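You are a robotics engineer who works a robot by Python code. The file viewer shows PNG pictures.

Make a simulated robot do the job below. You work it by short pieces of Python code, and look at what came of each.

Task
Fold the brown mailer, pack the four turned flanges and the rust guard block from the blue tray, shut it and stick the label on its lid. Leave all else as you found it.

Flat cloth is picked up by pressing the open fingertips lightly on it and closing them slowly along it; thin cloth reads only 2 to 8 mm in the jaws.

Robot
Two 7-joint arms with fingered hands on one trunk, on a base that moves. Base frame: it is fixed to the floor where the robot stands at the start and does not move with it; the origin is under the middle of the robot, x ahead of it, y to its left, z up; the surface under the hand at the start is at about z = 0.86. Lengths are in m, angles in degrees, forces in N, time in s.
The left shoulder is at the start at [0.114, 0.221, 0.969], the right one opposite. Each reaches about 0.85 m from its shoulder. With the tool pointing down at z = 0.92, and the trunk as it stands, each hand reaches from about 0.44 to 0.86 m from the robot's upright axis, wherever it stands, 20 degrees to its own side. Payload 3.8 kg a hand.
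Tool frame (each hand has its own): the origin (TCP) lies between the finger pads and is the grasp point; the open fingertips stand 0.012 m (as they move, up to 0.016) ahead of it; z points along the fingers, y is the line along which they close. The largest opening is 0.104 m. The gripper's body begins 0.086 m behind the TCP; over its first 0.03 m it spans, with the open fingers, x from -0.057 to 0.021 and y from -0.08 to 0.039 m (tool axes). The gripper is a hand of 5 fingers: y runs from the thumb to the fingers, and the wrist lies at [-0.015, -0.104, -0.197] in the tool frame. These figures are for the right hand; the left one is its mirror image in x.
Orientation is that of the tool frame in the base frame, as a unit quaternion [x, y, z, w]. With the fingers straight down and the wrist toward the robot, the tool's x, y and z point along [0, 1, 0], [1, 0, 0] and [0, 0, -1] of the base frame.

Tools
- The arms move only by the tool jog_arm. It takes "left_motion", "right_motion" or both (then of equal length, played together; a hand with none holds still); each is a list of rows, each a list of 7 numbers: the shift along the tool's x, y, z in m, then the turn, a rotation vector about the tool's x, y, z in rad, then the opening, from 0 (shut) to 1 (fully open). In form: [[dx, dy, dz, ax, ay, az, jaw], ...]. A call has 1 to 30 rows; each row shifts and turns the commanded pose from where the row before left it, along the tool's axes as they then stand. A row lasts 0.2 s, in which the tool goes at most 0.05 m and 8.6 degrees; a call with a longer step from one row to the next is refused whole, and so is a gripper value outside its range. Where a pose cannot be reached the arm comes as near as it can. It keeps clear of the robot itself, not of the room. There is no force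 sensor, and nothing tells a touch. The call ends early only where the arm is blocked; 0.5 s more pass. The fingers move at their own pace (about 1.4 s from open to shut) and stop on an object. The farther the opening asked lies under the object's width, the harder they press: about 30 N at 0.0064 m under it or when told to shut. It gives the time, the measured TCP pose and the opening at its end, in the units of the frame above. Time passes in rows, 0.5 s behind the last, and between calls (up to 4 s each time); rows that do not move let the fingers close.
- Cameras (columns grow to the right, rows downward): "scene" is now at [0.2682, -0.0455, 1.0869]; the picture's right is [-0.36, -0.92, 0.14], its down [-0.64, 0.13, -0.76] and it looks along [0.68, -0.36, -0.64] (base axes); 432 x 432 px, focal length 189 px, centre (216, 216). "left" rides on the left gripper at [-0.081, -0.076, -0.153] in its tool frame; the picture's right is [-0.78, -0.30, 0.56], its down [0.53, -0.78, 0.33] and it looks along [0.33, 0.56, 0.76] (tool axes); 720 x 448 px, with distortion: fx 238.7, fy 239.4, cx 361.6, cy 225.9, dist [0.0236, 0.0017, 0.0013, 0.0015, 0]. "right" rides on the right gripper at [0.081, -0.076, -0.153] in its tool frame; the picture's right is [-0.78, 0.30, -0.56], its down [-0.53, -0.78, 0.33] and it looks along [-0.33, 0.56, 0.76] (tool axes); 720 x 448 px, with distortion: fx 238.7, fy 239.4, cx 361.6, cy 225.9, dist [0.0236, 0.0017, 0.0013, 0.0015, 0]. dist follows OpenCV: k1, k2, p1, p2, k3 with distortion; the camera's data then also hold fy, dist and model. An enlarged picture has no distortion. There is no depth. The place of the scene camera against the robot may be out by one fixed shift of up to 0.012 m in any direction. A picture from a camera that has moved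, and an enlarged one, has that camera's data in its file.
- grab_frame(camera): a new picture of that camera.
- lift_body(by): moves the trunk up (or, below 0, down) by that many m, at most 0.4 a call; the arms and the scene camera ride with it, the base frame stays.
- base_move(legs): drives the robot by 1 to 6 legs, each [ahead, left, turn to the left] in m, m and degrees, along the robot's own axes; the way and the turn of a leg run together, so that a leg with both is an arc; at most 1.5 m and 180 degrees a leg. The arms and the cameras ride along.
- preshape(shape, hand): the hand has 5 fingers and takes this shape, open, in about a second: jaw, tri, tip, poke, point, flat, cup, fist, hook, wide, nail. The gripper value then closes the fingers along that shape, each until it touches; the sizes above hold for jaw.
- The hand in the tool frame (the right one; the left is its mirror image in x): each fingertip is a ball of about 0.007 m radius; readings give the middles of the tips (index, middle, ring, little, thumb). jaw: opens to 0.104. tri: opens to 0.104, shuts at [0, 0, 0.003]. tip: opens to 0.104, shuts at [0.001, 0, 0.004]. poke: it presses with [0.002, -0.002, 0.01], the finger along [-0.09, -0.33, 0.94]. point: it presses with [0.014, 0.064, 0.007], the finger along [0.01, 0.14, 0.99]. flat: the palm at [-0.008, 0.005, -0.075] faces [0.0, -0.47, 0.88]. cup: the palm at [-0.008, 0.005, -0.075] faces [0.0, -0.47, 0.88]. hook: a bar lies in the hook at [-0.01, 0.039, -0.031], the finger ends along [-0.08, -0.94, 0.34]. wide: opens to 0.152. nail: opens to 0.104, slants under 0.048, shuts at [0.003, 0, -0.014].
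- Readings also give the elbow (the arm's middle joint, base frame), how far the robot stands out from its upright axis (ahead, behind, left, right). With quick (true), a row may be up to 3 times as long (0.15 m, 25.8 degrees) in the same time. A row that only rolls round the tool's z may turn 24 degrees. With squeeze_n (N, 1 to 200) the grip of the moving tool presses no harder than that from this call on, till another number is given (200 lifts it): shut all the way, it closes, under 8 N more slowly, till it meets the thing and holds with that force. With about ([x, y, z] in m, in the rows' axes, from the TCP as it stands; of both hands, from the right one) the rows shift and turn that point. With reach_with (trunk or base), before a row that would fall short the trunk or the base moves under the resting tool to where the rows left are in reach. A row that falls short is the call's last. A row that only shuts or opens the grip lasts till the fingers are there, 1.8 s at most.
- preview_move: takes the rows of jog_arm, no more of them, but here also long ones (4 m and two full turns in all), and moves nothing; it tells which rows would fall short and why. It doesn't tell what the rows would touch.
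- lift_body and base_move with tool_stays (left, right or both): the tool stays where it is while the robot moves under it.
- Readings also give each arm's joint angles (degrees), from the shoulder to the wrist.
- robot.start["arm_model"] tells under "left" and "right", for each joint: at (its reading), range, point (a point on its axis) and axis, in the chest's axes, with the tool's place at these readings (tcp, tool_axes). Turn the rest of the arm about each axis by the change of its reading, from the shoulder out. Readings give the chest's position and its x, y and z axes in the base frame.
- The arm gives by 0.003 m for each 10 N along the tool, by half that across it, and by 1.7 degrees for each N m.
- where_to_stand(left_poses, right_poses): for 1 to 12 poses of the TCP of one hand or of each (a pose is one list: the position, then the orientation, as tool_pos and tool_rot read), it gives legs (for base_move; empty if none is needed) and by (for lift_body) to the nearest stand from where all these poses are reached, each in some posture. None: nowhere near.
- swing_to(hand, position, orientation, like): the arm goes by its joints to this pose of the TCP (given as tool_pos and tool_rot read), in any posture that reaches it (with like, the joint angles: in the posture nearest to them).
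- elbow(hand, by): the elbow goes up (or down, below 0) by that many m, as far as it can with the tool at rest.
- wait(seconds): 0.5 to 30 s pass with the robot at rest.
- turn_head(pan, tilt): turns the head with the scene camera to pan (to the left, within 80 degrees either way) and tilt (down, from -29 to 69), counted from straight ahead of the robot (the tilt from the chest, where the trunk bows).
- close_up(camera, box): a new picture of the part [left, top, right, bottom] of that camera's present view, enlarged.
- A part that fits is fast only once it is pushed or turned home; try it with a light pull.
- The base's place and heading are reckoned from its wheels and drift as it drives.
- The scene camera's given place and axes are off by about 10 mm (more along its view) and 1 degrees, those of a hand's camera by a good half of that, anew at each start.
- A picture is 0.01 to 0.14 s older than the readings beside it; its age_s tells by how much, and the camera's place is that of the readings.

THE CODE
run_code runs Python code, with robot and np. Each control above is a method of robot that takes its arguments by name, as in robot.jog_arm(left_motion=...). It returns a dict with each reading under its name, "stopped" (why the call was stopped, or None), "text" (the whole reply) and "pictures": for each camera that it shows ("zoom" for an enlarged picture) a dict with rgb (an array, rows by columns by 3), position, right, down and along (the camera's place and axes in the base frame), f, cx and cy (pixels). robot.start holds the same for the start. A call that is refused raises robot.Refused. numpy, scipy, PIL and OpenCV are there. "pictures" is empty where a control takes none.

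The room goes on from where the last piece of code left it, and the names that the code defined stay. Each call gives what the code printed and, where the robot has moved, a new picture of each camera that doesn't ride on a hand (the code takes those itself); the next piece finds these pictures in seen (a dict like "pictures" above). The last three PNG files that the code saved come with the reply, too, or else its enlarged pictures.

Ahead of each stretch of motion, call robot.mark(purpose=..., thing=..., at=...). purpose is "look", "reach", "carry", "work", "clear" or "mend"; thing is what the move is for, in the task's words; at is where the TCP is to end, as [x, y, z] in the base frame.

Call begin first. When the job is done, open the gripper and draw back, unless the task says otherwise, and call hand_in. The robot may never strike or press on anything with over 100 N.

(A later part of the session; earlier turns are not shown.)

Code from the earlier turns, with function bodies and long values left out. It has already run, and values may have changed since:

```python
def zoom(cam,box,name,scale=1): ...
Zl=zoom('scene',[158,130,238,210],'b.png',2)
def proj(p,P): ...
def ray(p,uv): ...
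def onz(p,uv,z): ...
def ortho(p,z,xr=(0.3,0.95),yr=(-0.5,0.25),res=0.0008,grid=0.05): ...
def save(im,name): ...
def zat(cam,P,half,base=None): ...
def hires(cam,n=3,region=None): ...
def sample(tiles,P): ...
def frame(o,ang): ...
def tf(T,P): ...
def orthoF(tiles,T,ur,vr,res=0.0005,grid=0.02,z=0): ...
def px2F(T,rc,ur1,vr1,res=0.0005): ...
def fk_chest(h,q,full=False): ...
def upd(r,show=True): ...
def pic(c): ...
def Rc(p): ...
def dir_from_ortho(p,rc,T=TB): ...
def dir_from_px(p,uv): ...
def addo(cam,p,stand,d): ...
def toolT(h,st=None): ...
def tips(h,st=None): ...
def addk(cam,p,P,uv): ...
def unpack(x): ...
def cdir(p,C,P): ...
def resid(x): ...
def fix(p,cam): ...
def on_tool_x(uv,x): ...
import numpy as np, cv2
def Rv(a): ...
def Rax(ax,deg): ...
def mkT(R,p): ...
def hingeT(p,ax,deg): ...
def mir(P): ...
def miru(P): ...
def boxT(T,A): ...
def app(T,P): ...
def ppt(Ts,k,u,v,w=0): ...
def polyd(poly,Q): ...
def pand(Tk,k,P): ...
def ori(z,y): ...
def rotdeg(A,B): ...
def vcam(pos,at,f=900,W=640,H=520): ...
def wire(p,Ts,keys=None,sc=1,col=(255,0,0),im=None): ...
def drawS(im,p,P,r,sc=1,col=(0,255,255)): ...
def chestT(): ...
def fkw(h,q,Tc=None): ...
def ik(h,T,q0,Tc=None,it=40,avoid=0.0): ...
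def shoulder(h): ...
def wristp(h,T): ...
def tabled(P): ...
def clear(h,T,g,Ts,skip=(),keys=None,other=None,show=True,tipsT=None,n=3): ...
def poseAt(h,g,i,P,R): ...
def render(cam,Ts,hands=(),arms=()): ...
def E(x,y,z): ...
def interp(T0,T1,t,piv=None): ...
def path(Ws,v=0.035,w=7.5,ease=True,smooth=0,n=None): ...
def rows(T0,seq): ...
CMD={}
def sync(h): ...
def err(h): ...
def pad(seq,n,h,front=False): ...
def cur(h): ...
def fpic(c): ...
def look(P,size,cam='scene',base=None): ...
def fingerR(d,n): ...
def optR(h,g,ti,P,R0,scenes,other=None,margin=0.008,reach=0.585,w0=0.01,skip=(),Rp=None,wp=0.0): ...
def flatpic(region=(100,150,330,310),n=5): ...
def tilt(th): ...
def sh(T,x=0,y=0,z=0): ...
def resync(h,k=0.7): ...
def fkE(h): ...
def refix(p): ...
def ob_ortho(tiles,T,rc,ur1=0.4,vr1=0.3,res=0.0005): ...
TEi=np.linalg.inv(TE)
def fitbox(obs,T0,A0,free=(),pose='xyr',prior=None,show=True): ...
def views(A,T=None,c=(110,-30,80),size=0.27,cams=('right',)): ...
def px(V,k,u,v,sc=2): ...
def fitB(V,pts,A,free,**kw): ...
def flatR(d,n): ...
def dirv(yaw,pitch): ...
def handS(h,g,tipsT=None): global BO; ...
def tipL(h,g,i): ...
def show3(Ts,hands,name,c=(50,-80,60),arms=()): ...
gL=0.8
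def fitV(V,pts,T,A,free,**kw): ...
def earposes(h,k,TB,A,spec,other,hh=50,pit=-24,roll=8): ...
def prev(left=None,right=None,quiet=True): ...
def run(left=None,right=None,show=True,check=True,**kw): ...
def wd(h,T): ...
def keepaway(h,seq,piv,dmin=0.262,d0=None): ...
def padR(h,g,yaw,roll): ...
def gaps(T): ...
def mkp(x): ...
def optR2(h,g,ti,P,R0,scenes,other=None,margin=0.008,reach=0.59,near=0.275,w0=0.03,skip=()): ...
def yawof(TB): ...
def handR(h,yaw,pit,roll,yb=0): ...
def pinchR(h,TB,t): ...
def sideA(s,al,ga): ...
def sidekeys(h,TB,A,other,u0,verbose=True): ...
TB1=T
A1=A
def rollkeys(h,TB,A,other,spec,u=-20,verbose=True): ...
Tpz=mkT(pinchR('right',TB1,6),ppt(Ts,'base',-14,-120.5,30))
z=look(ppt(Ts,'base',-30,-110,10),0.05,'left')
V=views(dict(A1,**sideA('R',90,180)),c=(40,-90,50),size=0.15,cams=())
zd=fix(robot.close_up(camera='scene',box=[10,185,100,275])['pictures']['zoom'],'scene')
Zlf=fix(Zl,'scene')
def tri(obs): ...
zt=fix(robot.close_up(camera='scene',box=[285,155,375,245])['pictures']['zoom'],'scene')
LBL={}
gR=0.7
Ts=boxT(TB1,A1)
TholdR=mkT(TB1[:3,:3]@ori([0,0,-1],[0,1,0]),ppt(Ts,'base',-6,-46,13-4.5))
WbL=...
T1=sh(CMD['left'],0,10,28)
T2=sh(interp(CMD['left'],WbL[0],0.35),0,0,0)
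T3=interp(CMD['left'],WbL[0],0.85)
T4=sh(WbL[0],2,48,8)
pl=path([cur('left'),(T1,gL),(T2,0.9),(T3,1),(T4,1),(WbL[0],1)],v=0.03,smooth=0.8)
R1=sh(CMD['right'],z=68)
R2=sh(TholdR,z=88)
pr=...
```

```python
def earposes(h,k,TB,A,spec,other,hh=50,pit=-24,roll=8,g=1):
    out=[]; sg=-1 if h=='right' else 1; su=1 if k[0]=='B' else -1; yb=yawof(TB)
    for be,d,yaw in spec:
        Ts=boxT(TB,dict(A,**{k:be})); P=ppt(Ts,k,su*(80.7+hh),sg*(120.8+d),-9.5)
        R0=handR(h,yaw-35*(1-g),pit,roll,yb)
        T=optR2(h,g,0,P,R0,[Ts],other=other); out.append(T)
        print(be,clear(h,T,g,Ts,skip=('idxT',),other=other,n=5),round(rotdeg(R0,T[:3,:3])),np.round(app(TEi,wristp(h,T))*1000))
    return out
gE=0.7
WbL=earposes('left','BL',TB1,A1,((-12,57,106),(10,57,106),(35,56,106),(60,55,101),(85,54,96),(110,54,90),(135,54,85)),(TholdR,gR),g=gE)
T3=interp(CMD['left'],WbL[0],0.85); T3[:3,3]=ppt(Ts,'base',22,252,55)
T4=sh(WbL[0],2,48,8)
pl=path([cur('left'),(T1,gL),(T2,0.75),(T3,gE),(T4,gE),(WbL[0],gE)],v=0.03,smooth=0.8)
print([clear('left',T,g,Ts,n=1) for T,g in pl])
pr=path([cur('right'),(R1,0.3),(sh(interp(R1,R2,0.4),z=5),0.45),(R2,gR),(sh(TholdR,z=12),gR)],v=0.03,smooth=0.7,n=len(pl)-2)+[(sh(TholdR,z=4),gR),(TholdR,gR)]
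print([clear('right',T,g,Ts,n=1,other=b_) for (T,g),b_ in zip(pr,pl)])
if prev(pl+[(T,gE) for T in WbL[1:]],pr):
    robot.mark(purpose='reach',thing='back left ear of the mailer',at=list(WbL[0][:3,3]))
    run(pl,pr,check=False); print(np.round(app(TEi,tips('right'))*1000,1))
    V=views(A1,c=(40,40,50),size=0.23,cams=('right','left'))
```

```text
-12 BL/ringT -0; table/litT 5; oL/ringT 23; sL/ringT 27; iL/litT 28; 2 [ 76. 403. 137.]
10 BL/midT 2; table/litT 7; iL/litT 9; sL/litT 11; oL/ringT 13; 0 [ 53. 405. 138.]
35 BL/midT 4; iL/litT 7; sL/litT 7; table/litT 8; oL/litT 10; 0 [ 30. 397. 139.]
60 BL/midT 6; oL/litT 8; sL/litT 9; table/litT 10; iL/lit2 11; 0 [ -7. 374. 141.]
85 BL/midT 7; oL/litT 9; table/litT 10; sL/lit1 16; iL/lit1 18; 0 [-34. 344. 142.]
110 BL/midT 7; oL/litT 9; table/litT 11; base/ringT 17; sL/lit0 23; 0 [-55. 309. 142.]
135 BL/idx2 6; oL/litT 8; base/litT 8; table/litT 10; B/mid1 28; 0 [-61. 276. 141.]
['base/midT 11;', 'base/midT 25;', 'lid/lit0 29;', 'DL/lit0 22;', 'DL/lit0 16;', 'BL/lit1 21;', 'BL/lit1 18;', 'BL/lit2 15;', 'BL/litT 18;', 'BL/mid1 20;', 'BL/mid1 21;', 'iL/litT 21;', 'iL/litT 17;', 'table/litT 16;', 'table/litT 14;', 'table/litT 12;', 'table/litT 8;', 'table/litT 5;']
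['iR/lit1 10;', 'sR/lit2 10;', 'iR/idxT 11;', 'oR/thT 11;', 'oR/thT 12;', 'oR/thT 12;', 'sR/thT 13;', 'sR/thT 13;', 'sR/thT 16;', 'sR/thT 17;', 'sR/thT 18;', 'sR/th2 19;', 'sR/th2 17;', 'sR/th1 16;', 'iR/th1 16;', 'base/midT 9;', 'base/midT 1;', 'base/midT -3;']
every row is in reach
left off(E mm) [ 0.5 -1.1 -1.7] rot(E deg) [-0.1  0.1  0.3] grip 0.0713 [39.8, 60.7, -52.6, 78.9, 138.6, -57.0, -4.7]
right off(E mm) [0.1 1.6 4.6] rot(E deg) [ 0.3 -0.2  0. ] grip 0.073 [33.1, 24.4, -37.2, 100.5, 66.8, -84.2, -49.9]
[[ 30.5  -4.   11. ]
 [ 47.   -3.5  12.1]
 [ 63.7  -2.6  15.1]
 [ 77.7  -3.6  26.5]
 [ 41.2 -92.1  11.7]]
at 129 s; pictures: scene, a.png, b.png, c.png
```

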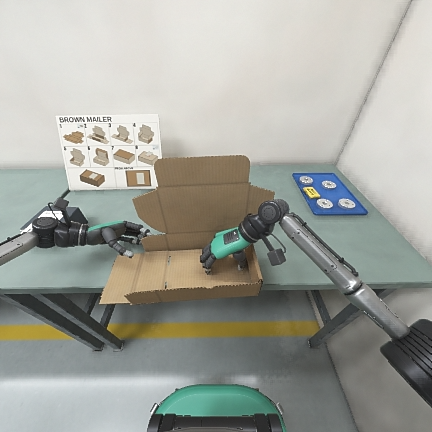

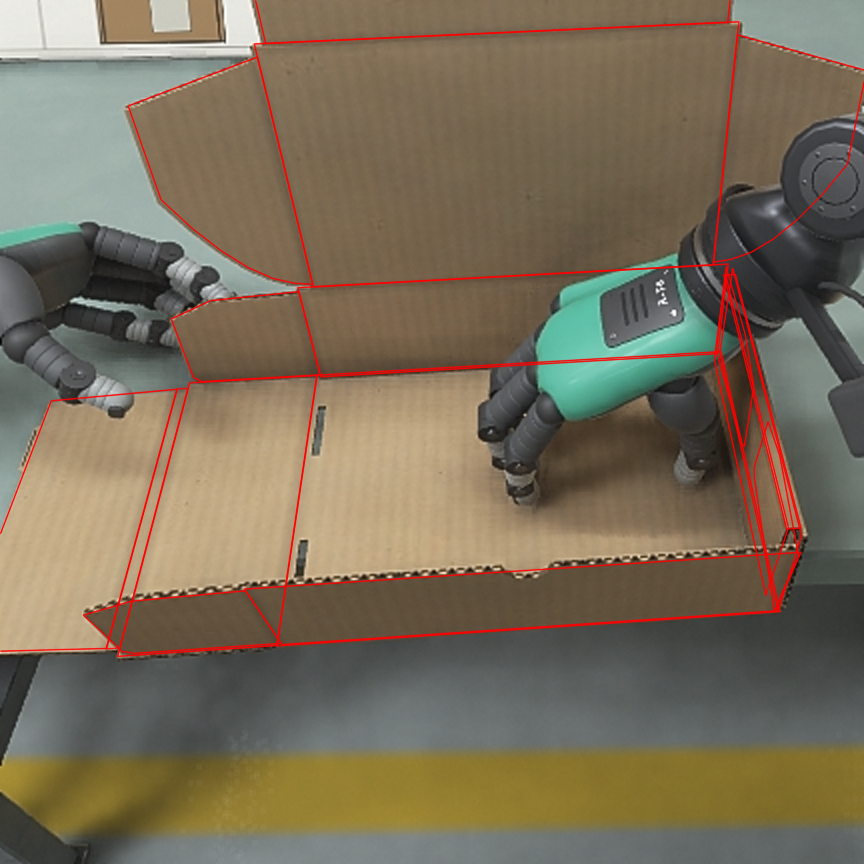

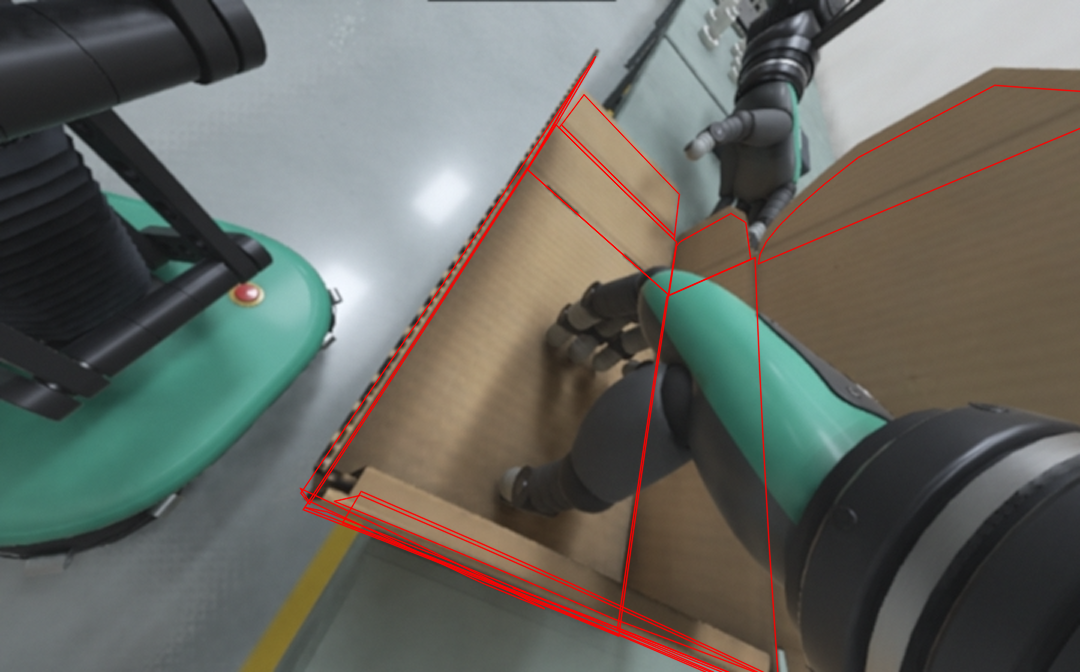

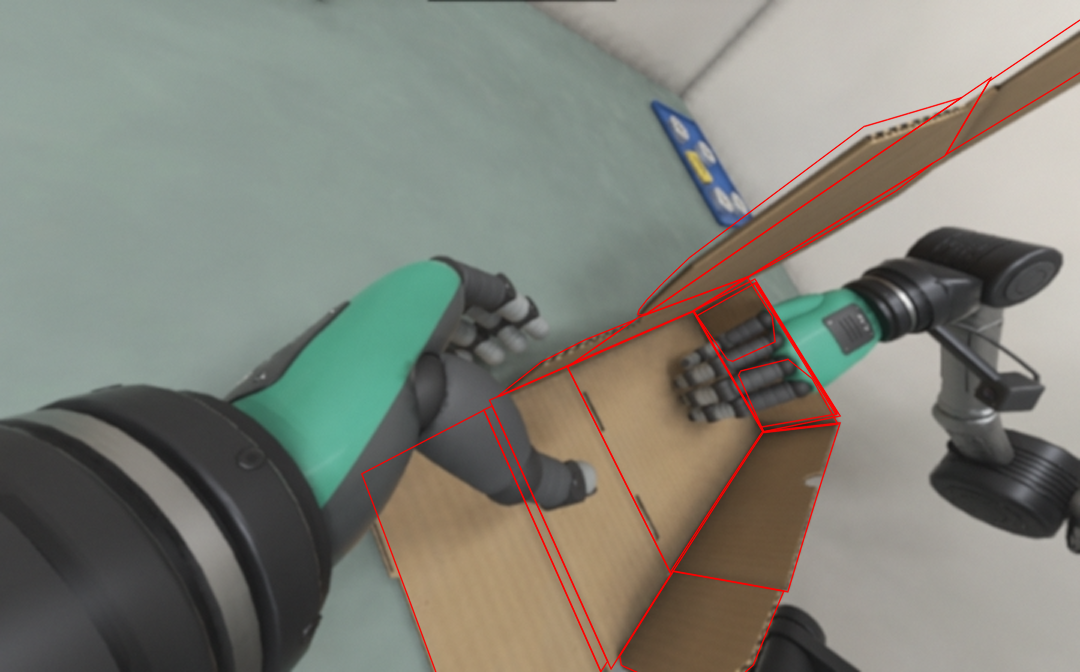

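```python
resync('left',0.6)
robot.mark(purpose='work',thing='back left ear of the mailer',at=list(WbL[-1][:3,3]))
run(path([cur('left')]+[(T,gE) for T in WbL[1:]],v=0.013,smooth=0.7))
V=views(dict(A1,BL=130),c=(60,70,40),size=0.15,cams=())
A1['BL']=88
WfL=earposes('left','FL',TB1,A1,((-14,57,62),(10,57,64),(35,56,69),(60,55,78),(85,54,88),(110,54,98),(134,54,106)),cur('right'),g=1)
Ts=boxT(TB1,A1)
Ta=sh(WbL[4],0,12,4); Tb=sh(WbL[4],-5,95,12); Tc=interp(Tb,WfL[0],0.7); Tc=poseAt('left',0.9,0,ppt(Ts,'base',-105,222,55),Tc[:3,:3])
pl=path([cur('left'),(sh(WbL[5],-2,3,2),gE),(Ta,gE),(Tb,gE),(Tc,0.9),(WfL[0],1)],v=0.028,smooth=0.7)
pl=keepaway('left',pl,tipL('left',1,0),0.27)
print([(clear('left',T,g,Ts,n=1),round(float(wd('left',T)),2)) for T,g in pl]); prev(pl+[(T,1) for T in WfL])
```

```text
every row is in reach
left off(E mm) [1.2 0.2 0. ] rot(E deg) [ 0.1 -0.1 -0.2] grip 0.0712 [39.9, 75.2, -71.5, 118.9, 122.6, -5.5, 26.1]
right off(E mm) [-0.   1.2  4.8] rot(E deg) [ 0.6 -0.   0. ] grip 0.0735 [33.0, 24.5, -37.1, 100.5, 67.0, -84.1, -50.2]
-14 FL/mid2 1; oL/ringT 32; sL/ringT 37; iL/ringT 40; F/midT 55; 3 [-263.  324.  127.]
10 FL/idx2 5; oL/ringT 16; sL/ringT 19; iL/litT 21; F/midT 54; 0 [-237.  328.  141.]
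35 FL/idx2 6; iL/litT 8; sL/litT 8; oL/litT 10; table/ringT 34; 0 [-199.  337.  144.]
60 FL/idx2 8; oL/litT 9; sL/litT 10; iL/lit2 12; table/litT 17; 0 [-151.  347.  145.]
85 FL/midT 7; oL/litT 10; table/litT 12; sL/lit2 18; iL/lit1 20; 0 [-103.  347.  146.]
110 FL/midT 6; oL/litT 10; table/litT 12; base/ringT 17; BL/mid1 24; 0 [-62. 339. 146.]
134 FL/midT 4; oL/litT 10; base/litT 10; table/litT 11; BL/mid1 17; 0 [-36. 324. 146.]
[('BL/idx1 -9;', 0.37), ('BL/idxT -7;', 0.39), ('oL/litT 13;', 0.41), ('iL/litT 16;', 0.42), ('iL/litT 18;', 0.43), ('iL/litT 20;', 0.43), ('iL/litT 19;', 0.41), ('iL/litT 17;', 0.39), ('iL/litT 15;', 0.36), ('iL/litT 13;', 0.34), ('FL/idxT 19;', 0.32), ('FL/idxT 15;', 0.3), ('FL/idxT 14;', 0.28), ('FL/idxT 14;', 0.27)]
every row is in reach
at 133 s; pictures: scene, a.png
```

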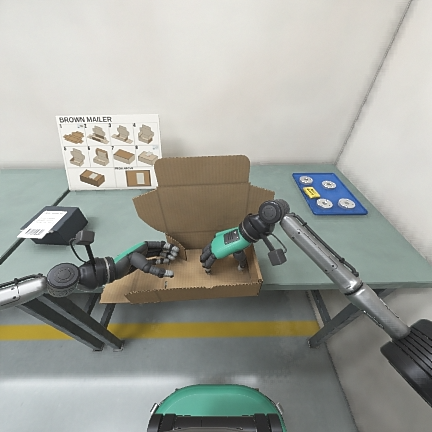

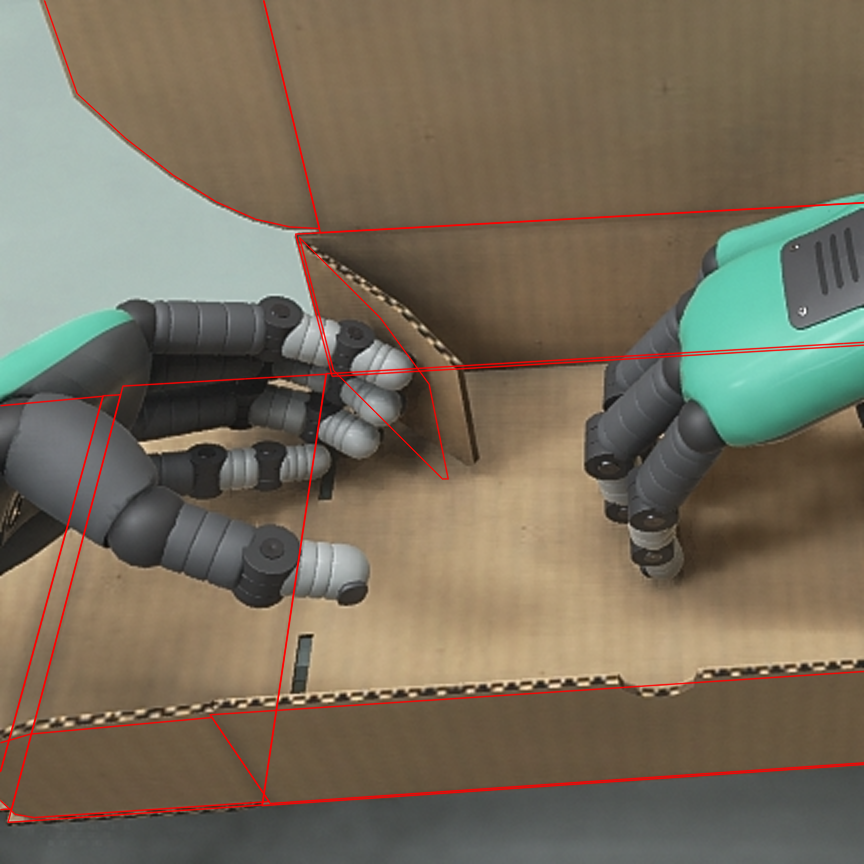

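```python
robot.mark(purpose='reach',thing='front left ear of the mailer',at=list(WfL[0][:3,3]))
run(path([cur('left')]+pl,v=0.03,w=7.4))
V=views(A1,c=(40,80,40),size=0.17,cams=('left',))
```

```text
every row is in reach
left off(E mm) [ 2.4  0.1 -1. ] rot(E deg) [0.3 0.2 0.1] grip 0.1038 [-58.7, 16.5, 23.5, 138.8, 96.4, -44.2, 10.0]
right off(E mm) [0.  1.7 5.1] rot(E deg) [ 0.1 -0.1  0. ] grip 0.0562 [33.2, 24.3, -37.4, 100.2, 66.7, -84.3, -50.0]
at 137 s; pictures: scene, a.png, b.png
```

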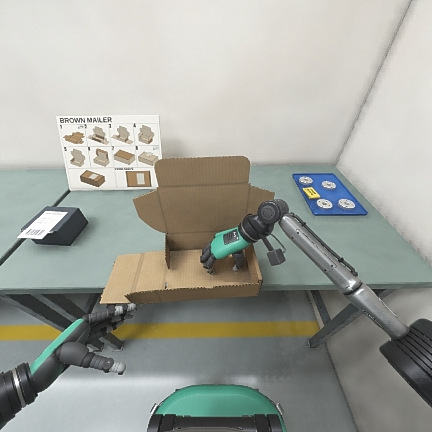

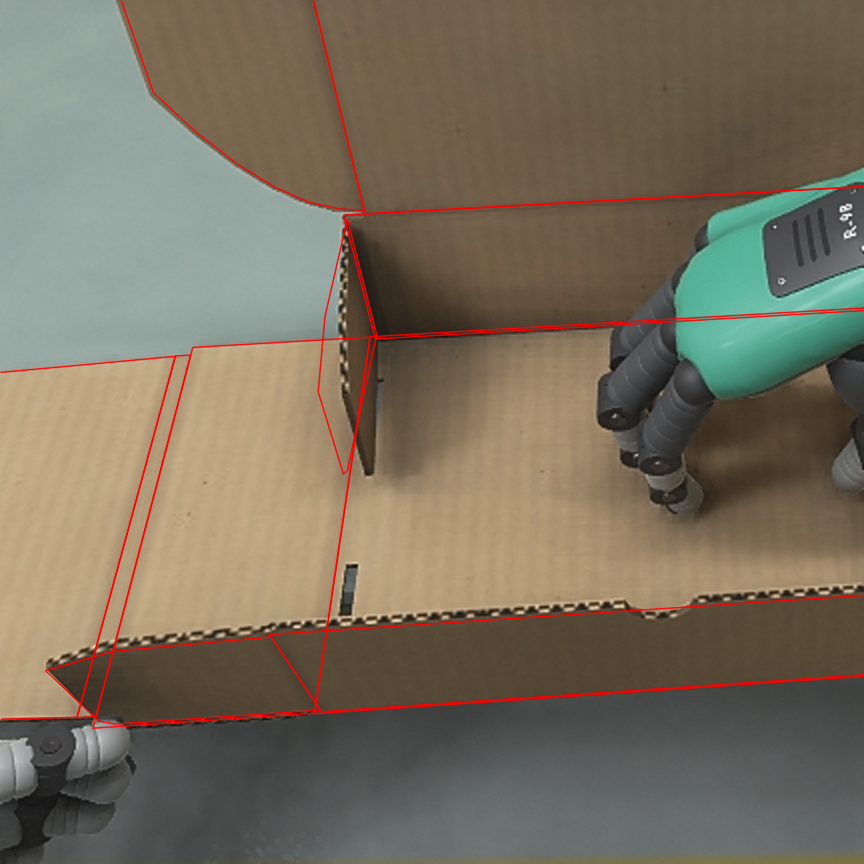

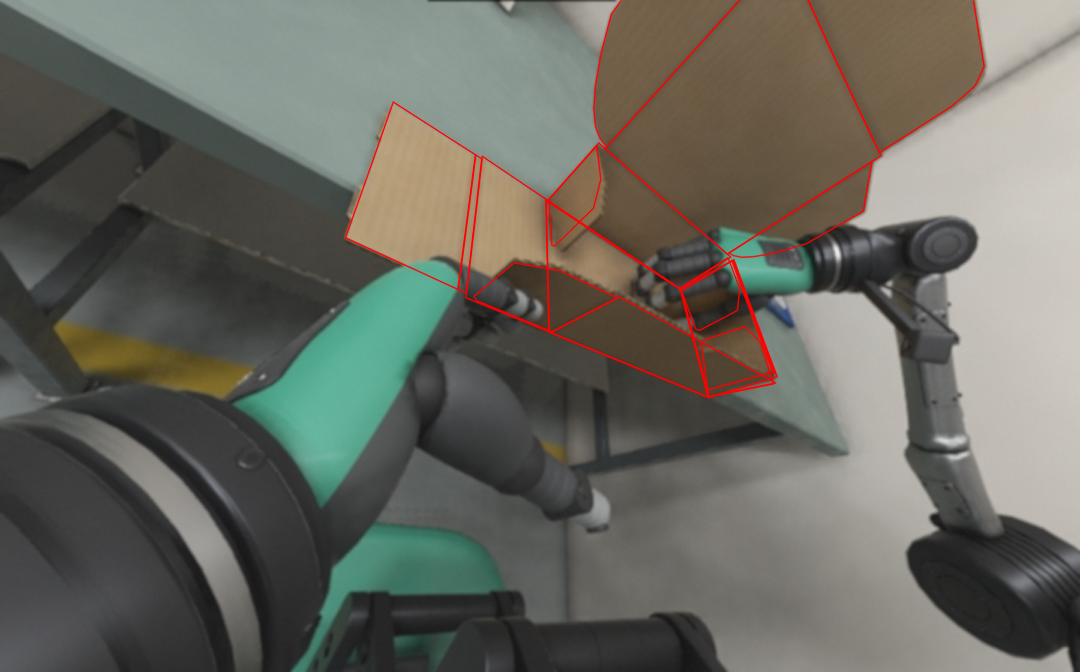

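```python
resync('left',0.5); A1['BL']=96; A1['F']=86
WfL=earposes('left','FL',TB1,A1,((10,57,64),(35,56,69),(60,55,78),(85,54,88),(110,54,98),(129,54,105)),cur('right'),g=1)
robot.mark(purpose='work',thing='front left ear of the mailer',at=list(WfL[-1][:3,3]))
run(path([cur('left')]+[(T,1) for T in WfL],v=0.013,smooth=0.7))
V=views(dict(A1,FL=129),c=(20,80,40),size=0.15,cams=('right',))
```

```text
10 FL/idx2 5; oL/ringT 15; sL/ringT 19; iL/litT 20; table/ringT 54; 0 [-236.  327.  142.]
35 FL/idx2 7; iL/litT 7; sL/litT 8; oL/litT 10; table/ringT 32; 0 [-197.  337.  143.]
60 FL/idx2 8; oL/litT 9; sL/litT 9; iL/lit2 11; table/litT 16; 0 [-149.  347.  144.]
85 FL/midT 7; oL/litT 9; table/litT 11; sL/lit1 17; iL/lit1 19; 0 [-102.  347.  145.]
110 FL/midT 6; oL/litT 9; table/litT 11; base/ringT 16; sL/lit0 25; 0 [-61. 339. 145.]
129 FL/midT 5; oL/litT 9; table/litT 10; base/litT 11; BL/mid1 21; 0 [-37. 328. 145.]
every row is in reach
left off(E mm) [-0.4 -0.7 -1.5] rot(E deg) [-0.2  0.1  0.1] grip 0.1014 [-7.2, 43.7, -2.3, 111.7, 104.1, -70.6, 14.0]
right off(E mm) [0.3 1.6 4.7] rot(E deg) [0.3 0.1 0.2] grip 0.0674 [33.1, 24.3, -37.3, 100.1, 66.8, -84.2, -50.2]
at 140 s; pictures: scene, a.png, b.png
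```

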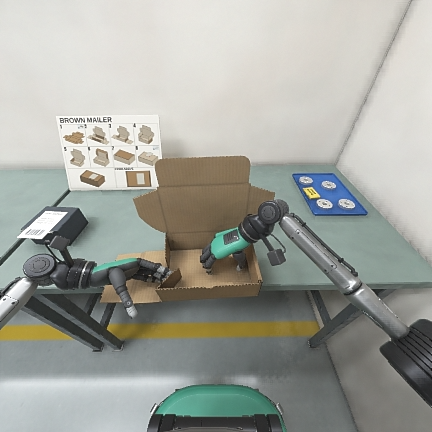

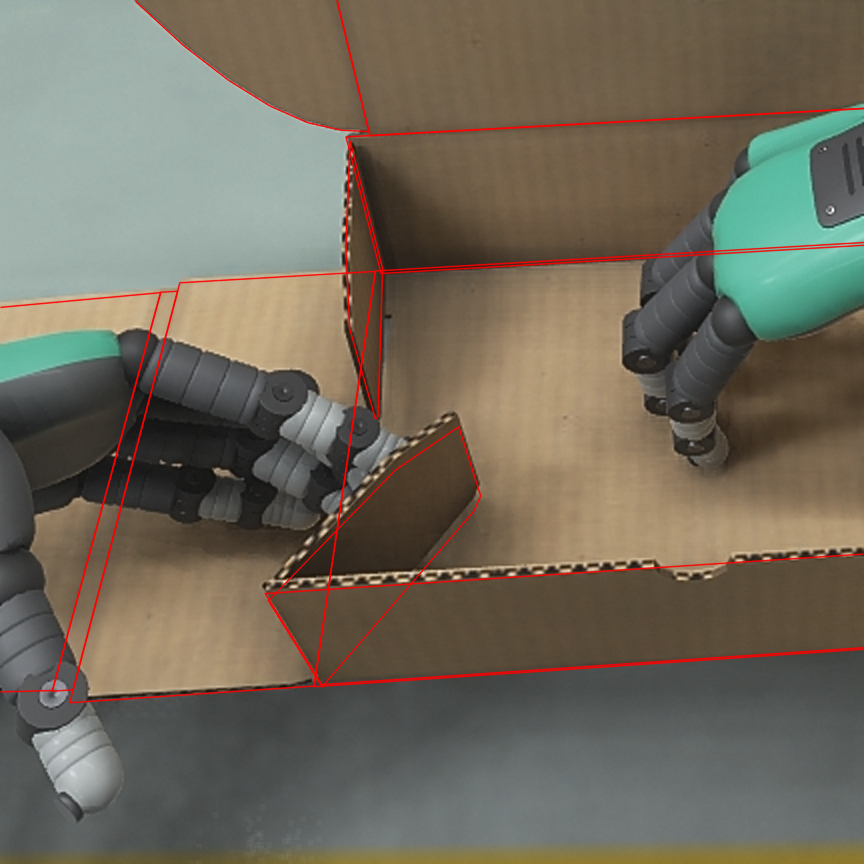

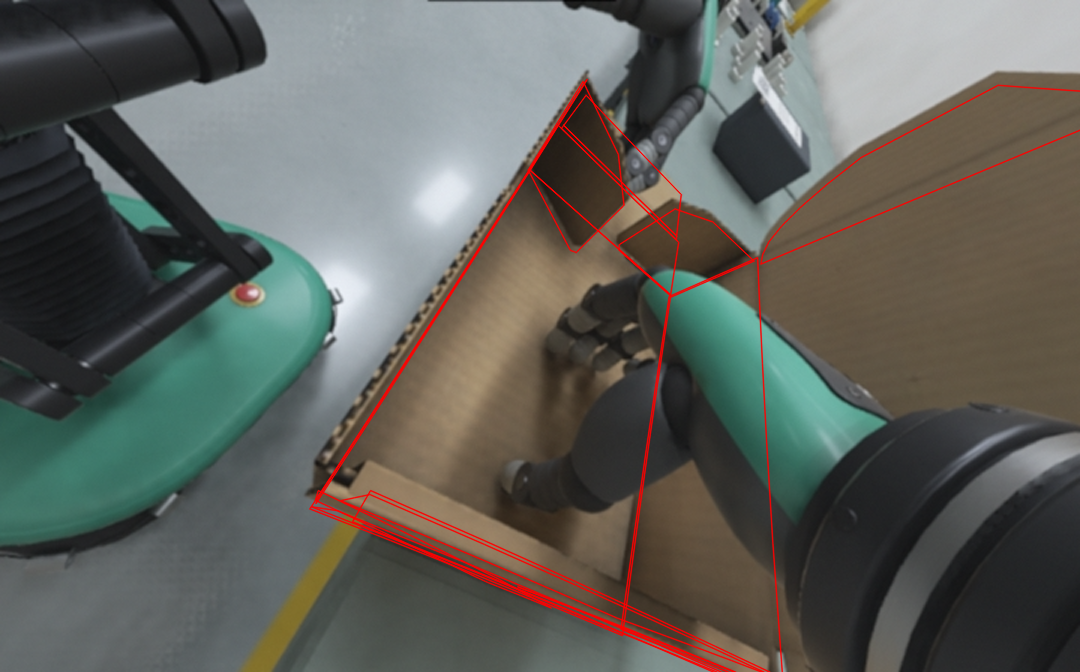

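```python
A1['FL']=85; Ts=boxT(TB1,A1)
KS=sidekeys('left',TB1,A1,cur('right'),-65)
Ta=sh(WfL[3],-3,14,4); Tw=sh(KS[0][0],-36,8,0)
Tb=poseAt('left',1,0,ppt(Ts,'base',-100,185,52),handR('left',68,-8,20,yawof(TB1)))
pl=path([cur('left'),(sh(WfL[4],2,3,2),1),(Ta,1),(Tb,1),(Tw,1),KS[0][:2]],v=0.028,smooth=0.7)
pl=keepaway('left',pl,tipL('left',1,0),0.27); pl=path([cur('left')]+pl,v=0.028,w=7.4)
print([(clear('left',T,g,Ts,n=1),round(float(wd('left',T)),2)) for T,g in pl])
if prev(pl+path([k[:2] for k in KS],v=0.05,w=20)):
    robot.mark(purpose='reach',thing='left side wall of the mailer',at=list(KS[0][0][:3,3]))
    run(pl,check=False)
    V=views(A1,c=(40,100,40),size=0.2,cams=('left',))
```

```text
-9 0 oL/idx2 1; sL/idx2 1; iL/idx1 2; table/idx2 28; 7 0.409 [[-65.0, 183.0, -19.0], [-163.0, 173.0, 45.0]]
15 0 oL/idx2 2; sL/idx2 3; iL/idx1 5; table/idx2 28; 0 0.351 [[-65.0, 185.0, 7.0], [-159.0, 170.0, 76.0]]
35 0 oL/idx2 4; sL/idx2 6; iL/idx2 8; table/midT 31; 0 0.341 [[-64.0, 180.0, 28.0], [-170.0, 166.0, 78.0]]
52 0 oL/idx2 6; sL/idx2 7; iL/idx2 10; table/ringT 22; 0 0.371 [[-60.0, 170.0, 45.0], [-177.0, 176.0, 49.0]]
58 12 iL/idx2 7; sL/midT 8; oL/midT 12; table/palm 43; 0 0.434 [[-50.0, 180.0, 82.0], [-133.0, 215.0, 27.0]]
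64 32 iL/midT 1; table/wrist 39; oL/thT 40; sL/thT 40; 0 0.475 [[-30.0, 160.0, 129.0], [-48.0, 201.0, 49.0]]
80 42 iL/midT 0; oL/thT 15; sL/thT 17; FL/thT 23; 0 0.469 [[-20.0, 112.0, 134.0], [-14.0, 158.0, 62.0]]
90 50 iL/midT 0; FL/thT 1; oL/thT 5; sL/thT 10; 0 0.448 [[-20.0, 82.0, 125.0], [-14.0, 136.0, 62.0]]
90 70 FL/thT -1; iL/midT 0; oL/thT 3; sL/th2 11; 0 0.427 [[-20.0, 68.0, 108.0], [-14.0, 134.0, 58.0]]
[('FL/idx1 -9;', 0.39), ('FL/idxT -8;', 0.38), ('oL/litT 12;', 0.36), ('oL/litT 10;', 0.35), ('oL/litT 7;', 0.34), ('oL/litT 11;', 0.33), ('oL/ringT 23;', 0.33), ('oL/ringT 25;', 0.34), ('oL/mid2 20;', 0.35), ('oL/idxT 17;', 0.37), ('oL/idxT 12;', 0.38), ('oL/idxT 13;', 0.4), ('oL/idxT 10;', 0.41), ('oL/idxT 10;', 0.41)]
every row is in reach
left off(E mm) [-0.4  0.9  0.2] rot(E deg) [-0.3  0.  -0. ] grip 0.1044 [-43.4, 10.6, 11.1, 109.8, 132.4, -48.2, 11.3]
right off(E mm) [0.2 1.5 4.7] rot(E deg) [ 0.2 -0.1  0. ] grip 0.0678 [33.3, 24.4, -37.2, 100.5, 66.9, -84.5, -49.9]
at 143 s; pictures: scene, a.png, b.png
```

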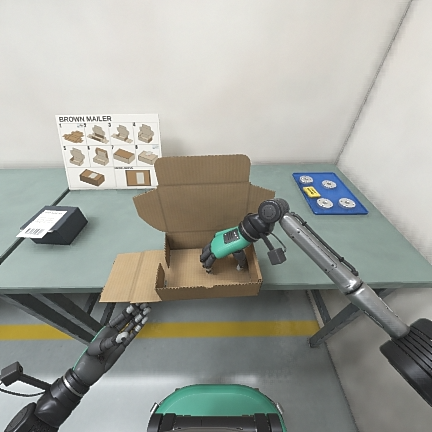

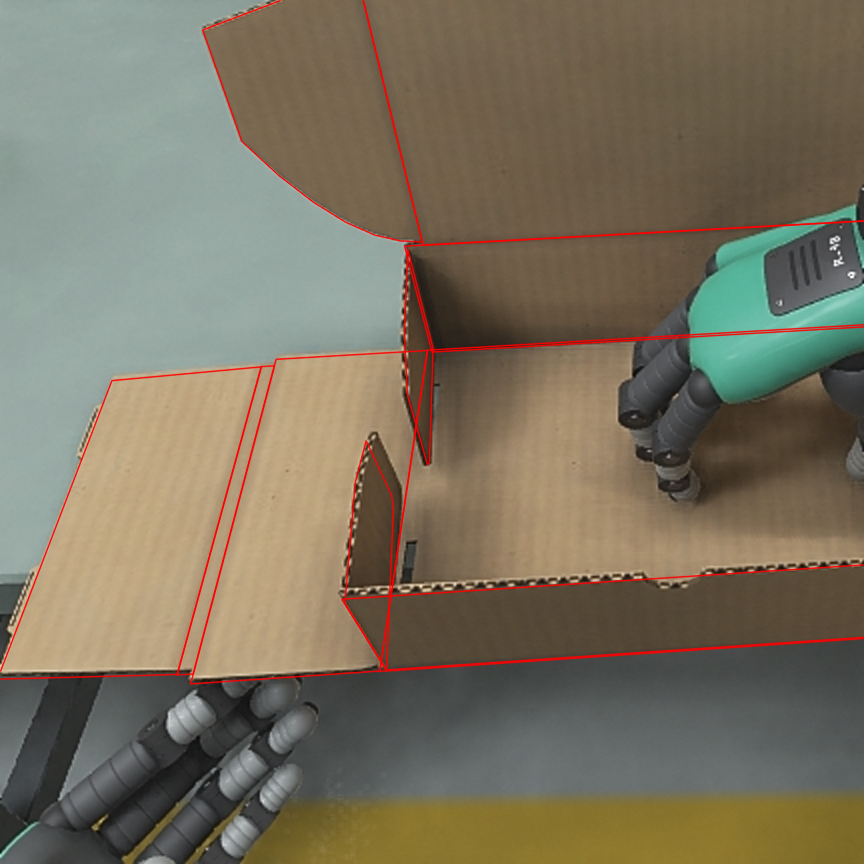

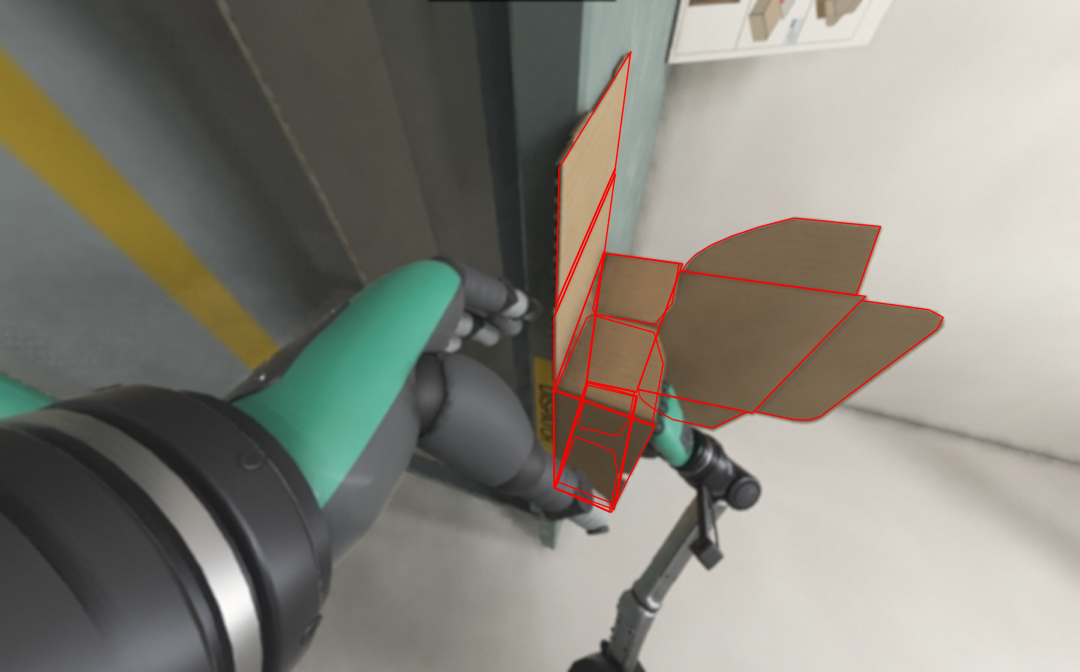

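```python
def dispd(h,T,g):
    S,N=handS(h,g); L=app(TEi,app(T,S[:,:3])); lo=np.array([0.103,0.44,0]); hi=np.array([0.255,0.565,0.078])
    d=np.linalg.norm(np.maximum(np.maximum(lo-L,L-hi),0),axis=1)-S[:,3]; return int(d.min()*1000)
def chain(h,keys):
    Ws=[]
    for a,b in zip(keys[:-1],keys[1:]):
        for t in(0.5,1):
            g=a[1]*(1-t)+b[1]*t; P=app(a[0],tipL(h,a[1],0))*(1-t)+app(b[0],tipL(h,b[1],0))*t
            Ws.append((poseAt(h,g,0,P,interp(a[0],b[0],t)[:3,:3]),g))
    return Ws
TB1=sh(TB1,x=1.0); KS=sidekeys('left',TB1,A1,cur('right'),-65,verbose=False)
pl=path([cur('left')]+chain('left',KS),v=0.014,w=7,smooth=0.6); print(len(pl),[dispd('left',T,g) for T,g in pl])
assert min(dispd('left',T,g) for T,g in pl)>15
robot.mark(purpose='work',thing='left side wall of the mailer',at=list(KS[8][0][:3,3]))
run(pl); print(np.round(app(np.linalg.inv(TB1),tips('left'))*1000,1))
V=views(dict(A1,**sideA('L',90,70)),c=(40,80,60),size=0.17,cams=('right','left'))
```

```text
29 [266, 261, 257, 254, 251, 249, 247, 244, 240, 230, 220, 210, 200, 190, 176, 161, 145, 129, 113, 97, 82, 75, 73, 74, 81, 95, 112, 131, 141]
every row is in reach
left off(E mm) [-1.1  0.4  1.1] rot(E deg) [-0.2 -0.  -0.2] grip 0.0689 [9.3, 27.9, -1.6, 105.0, 101.4, -83.4, -69.8]
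right off(E mm) [0.2 1.6 4.7] rot(E deg) [ 0.2 -0.1  0. ] grip 0.0682 [33.3, 24.4, -37.2, 100.4, 66.9, -84.4, -49.9]
[[-21.8  68.8 109.1]
 [ -4.7  67.5 110. ]
 [ 12.1  69.7 113. ]
 [ 27.8  76.7 124.7]
 [-14.9 134.9  57.4]]
at 150 s; pictures: scene, a.png, b.png, c.png
```

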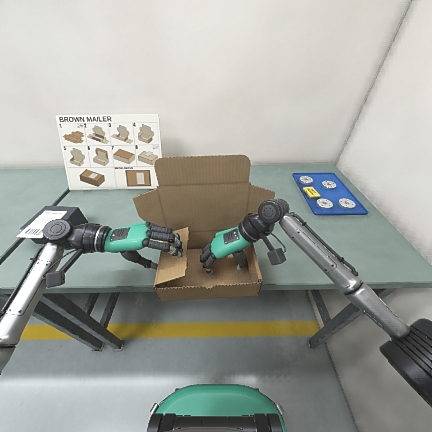

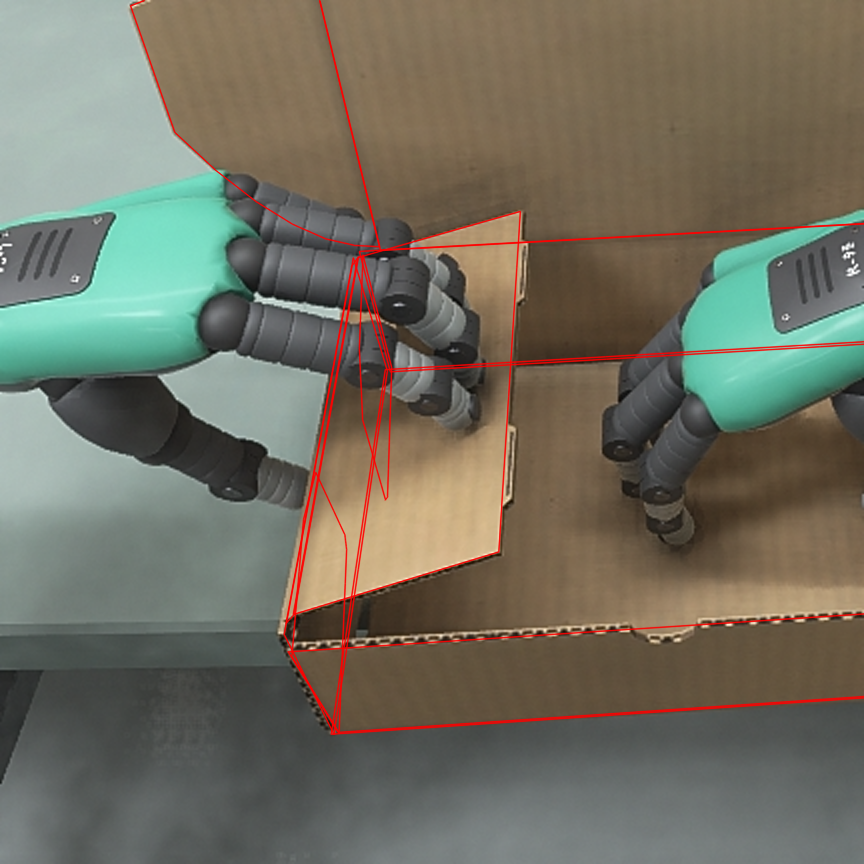

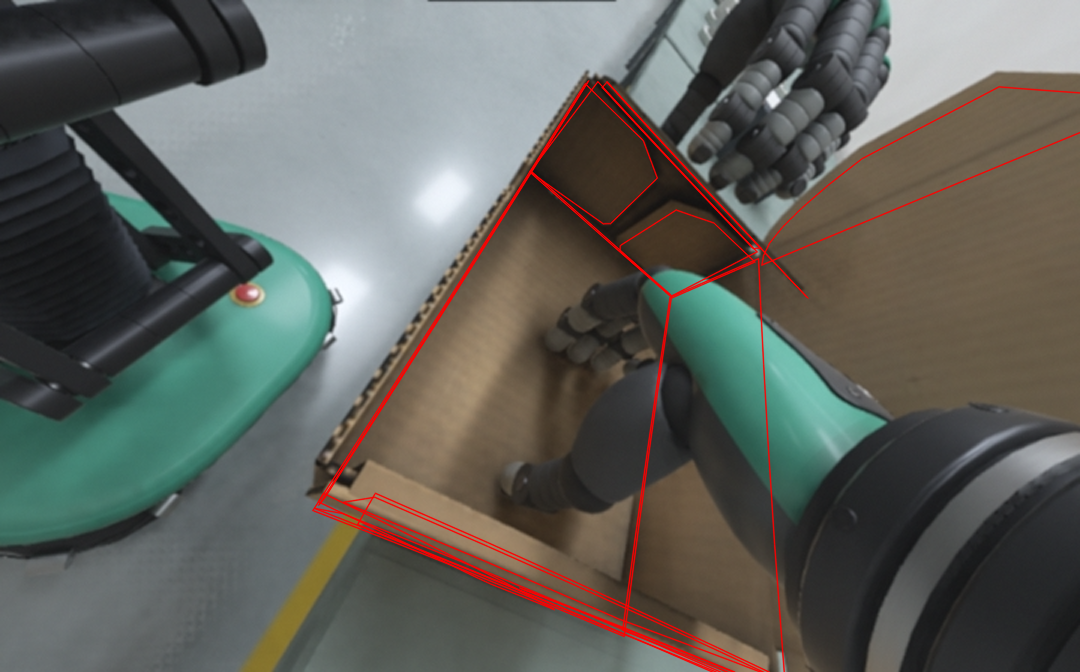

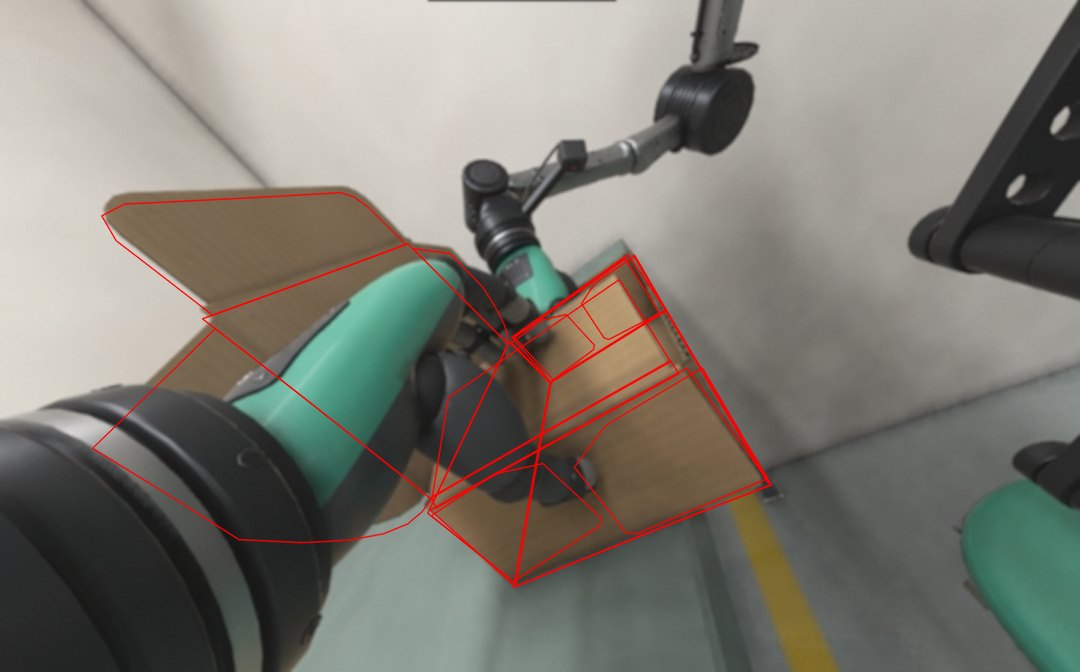

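```python
KR=rollkeys('left',TB1,A1,cur('right'),((90,57,55),(110,57,47),(130,56,38),(148,54,30),(163,52,25)),verbose=False)
robot.mark(purpose='work',thing='left side wall of the mailer',at=list(KR[-1][0][:3,3]))
run(path([cur('left')]+[k[:2] for k in KR],v=0.009,w=5,smooth=0.5)); print(np.round(app(np.linalg.inv(TB1),tips('left'))*1000,1))
V=views(dict(A1,**sideA('L',90,155)),c=(40,80,50),size=0.14,cams=())
z=look(ppt(Ts,'base',0,110,30),0.08,'right'); save(cv2.resize(z['rgb'],None,fx=1.5,fy=1.5),'c.png')
```

```text
every row is in reach
left off(E mm) [-0.6 -1.4  1.5] rot(E deg) [-0.2  0.   0. ] grip 0.037 [18.3, 35.7, -18.1, 110.5, 76.5, -84.6, -54.1]
right off(E mm) [0.1 1.4 4.6] rot(E deg) [ 0.2 -0.1  0. ] grip 0.0683 [33.3, 24.3, -37.2, 100.4, 66.9, -84.4, -49.9]
[[-20.2  85.3  30.5]
 [ -3.8  81.2  30.5]
 [ 11.9  87.   34.8]
 [ 28.8  87.5  45.9]
 [-16.1 132.6  27.5]]
at 153 s; pictures: scene, a.png, c.png
```

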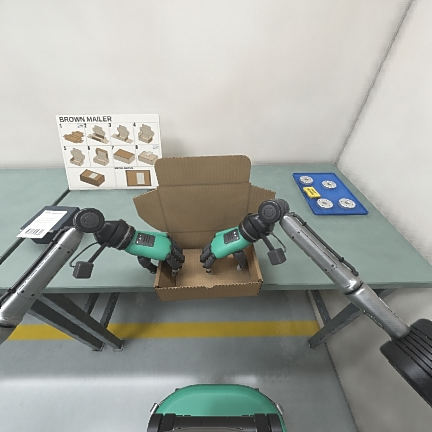

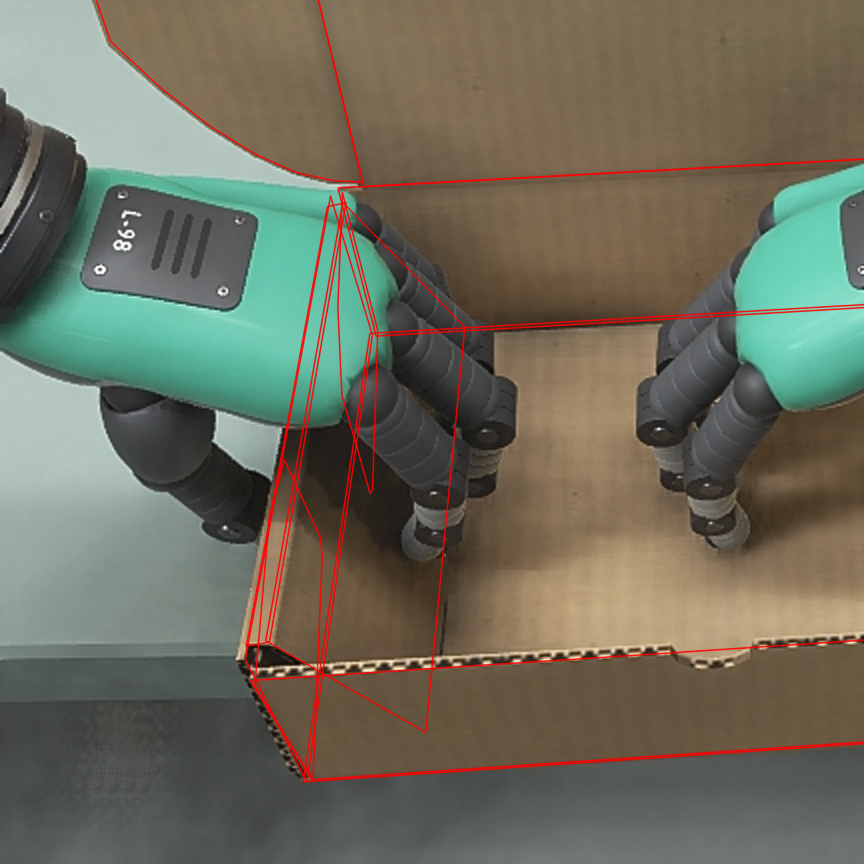

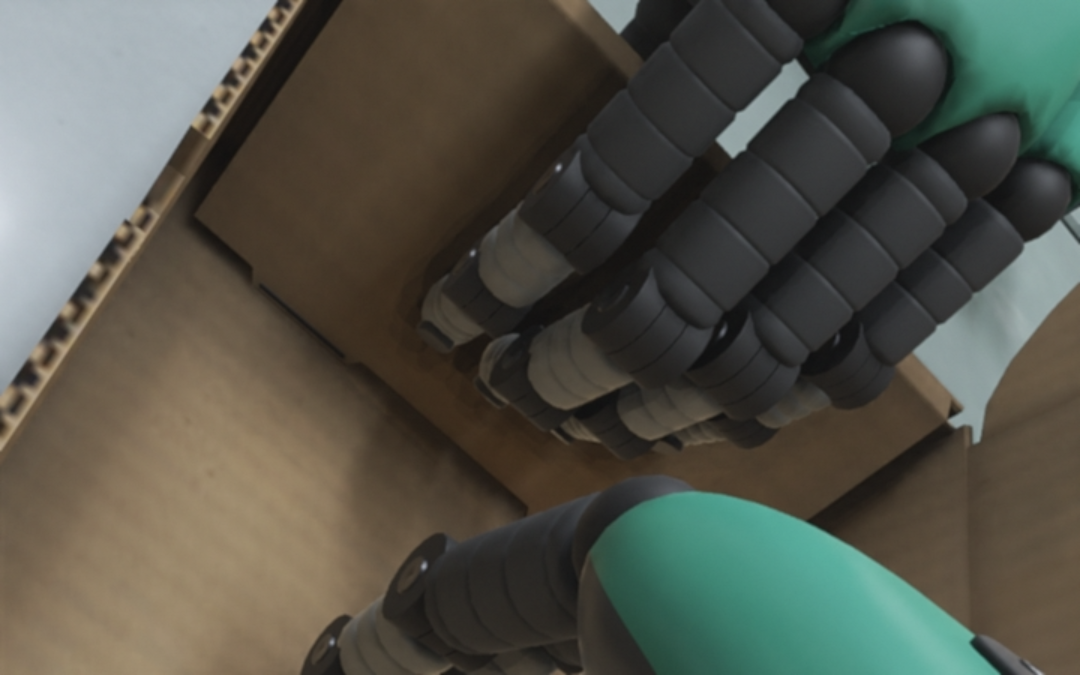

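```python
Tpz=mkT(pinchR('left',TB1,6),ppt(Ts,'base',-14,120.5,29))
robot.mark(purpose='work',thing='left side wall of the mailer',at=list(Tpz[:3,3]))
run(path([cur('left'),(Tpz,0.05)],n=5)+[(Tpz,0.0)]*10); print(np.round(app(np.linalg.inv(TB1),tips('left'))*1000,1))
z=look(ppt(Ts,'base',-20,112,10),0.05,'right'); save(cv2.resize(z['rgb'],None,fx=1.5,fy=1.5),'c.png')
```

```text
every row is in reach
left off(E mm) [ 1.  -0.4 -0.1] rot(E deg) [-0.2 -0.2 -0.1] grip 0.0181 [17.3, 36.6, -17.0, 110.6, 77.3, -84.4, -55.2]
right off(E mm) [-0.1  1.9  4.6] rot(E deg) [0.3 0.1 0. ] grip 0.0695 [33.3, 24.3, -37.3, 100.4, 66.9, -84.4, -49.9]
[[-21.3 105.4  27. ]
 [ -3.6 104.3  28.2]
 [ 13.1 104.9  31.6]
 [ 28.  106.6  42.8]
 [-15.4 131.7  26.6]]
at 158 s; pictures: scene, c.png
```

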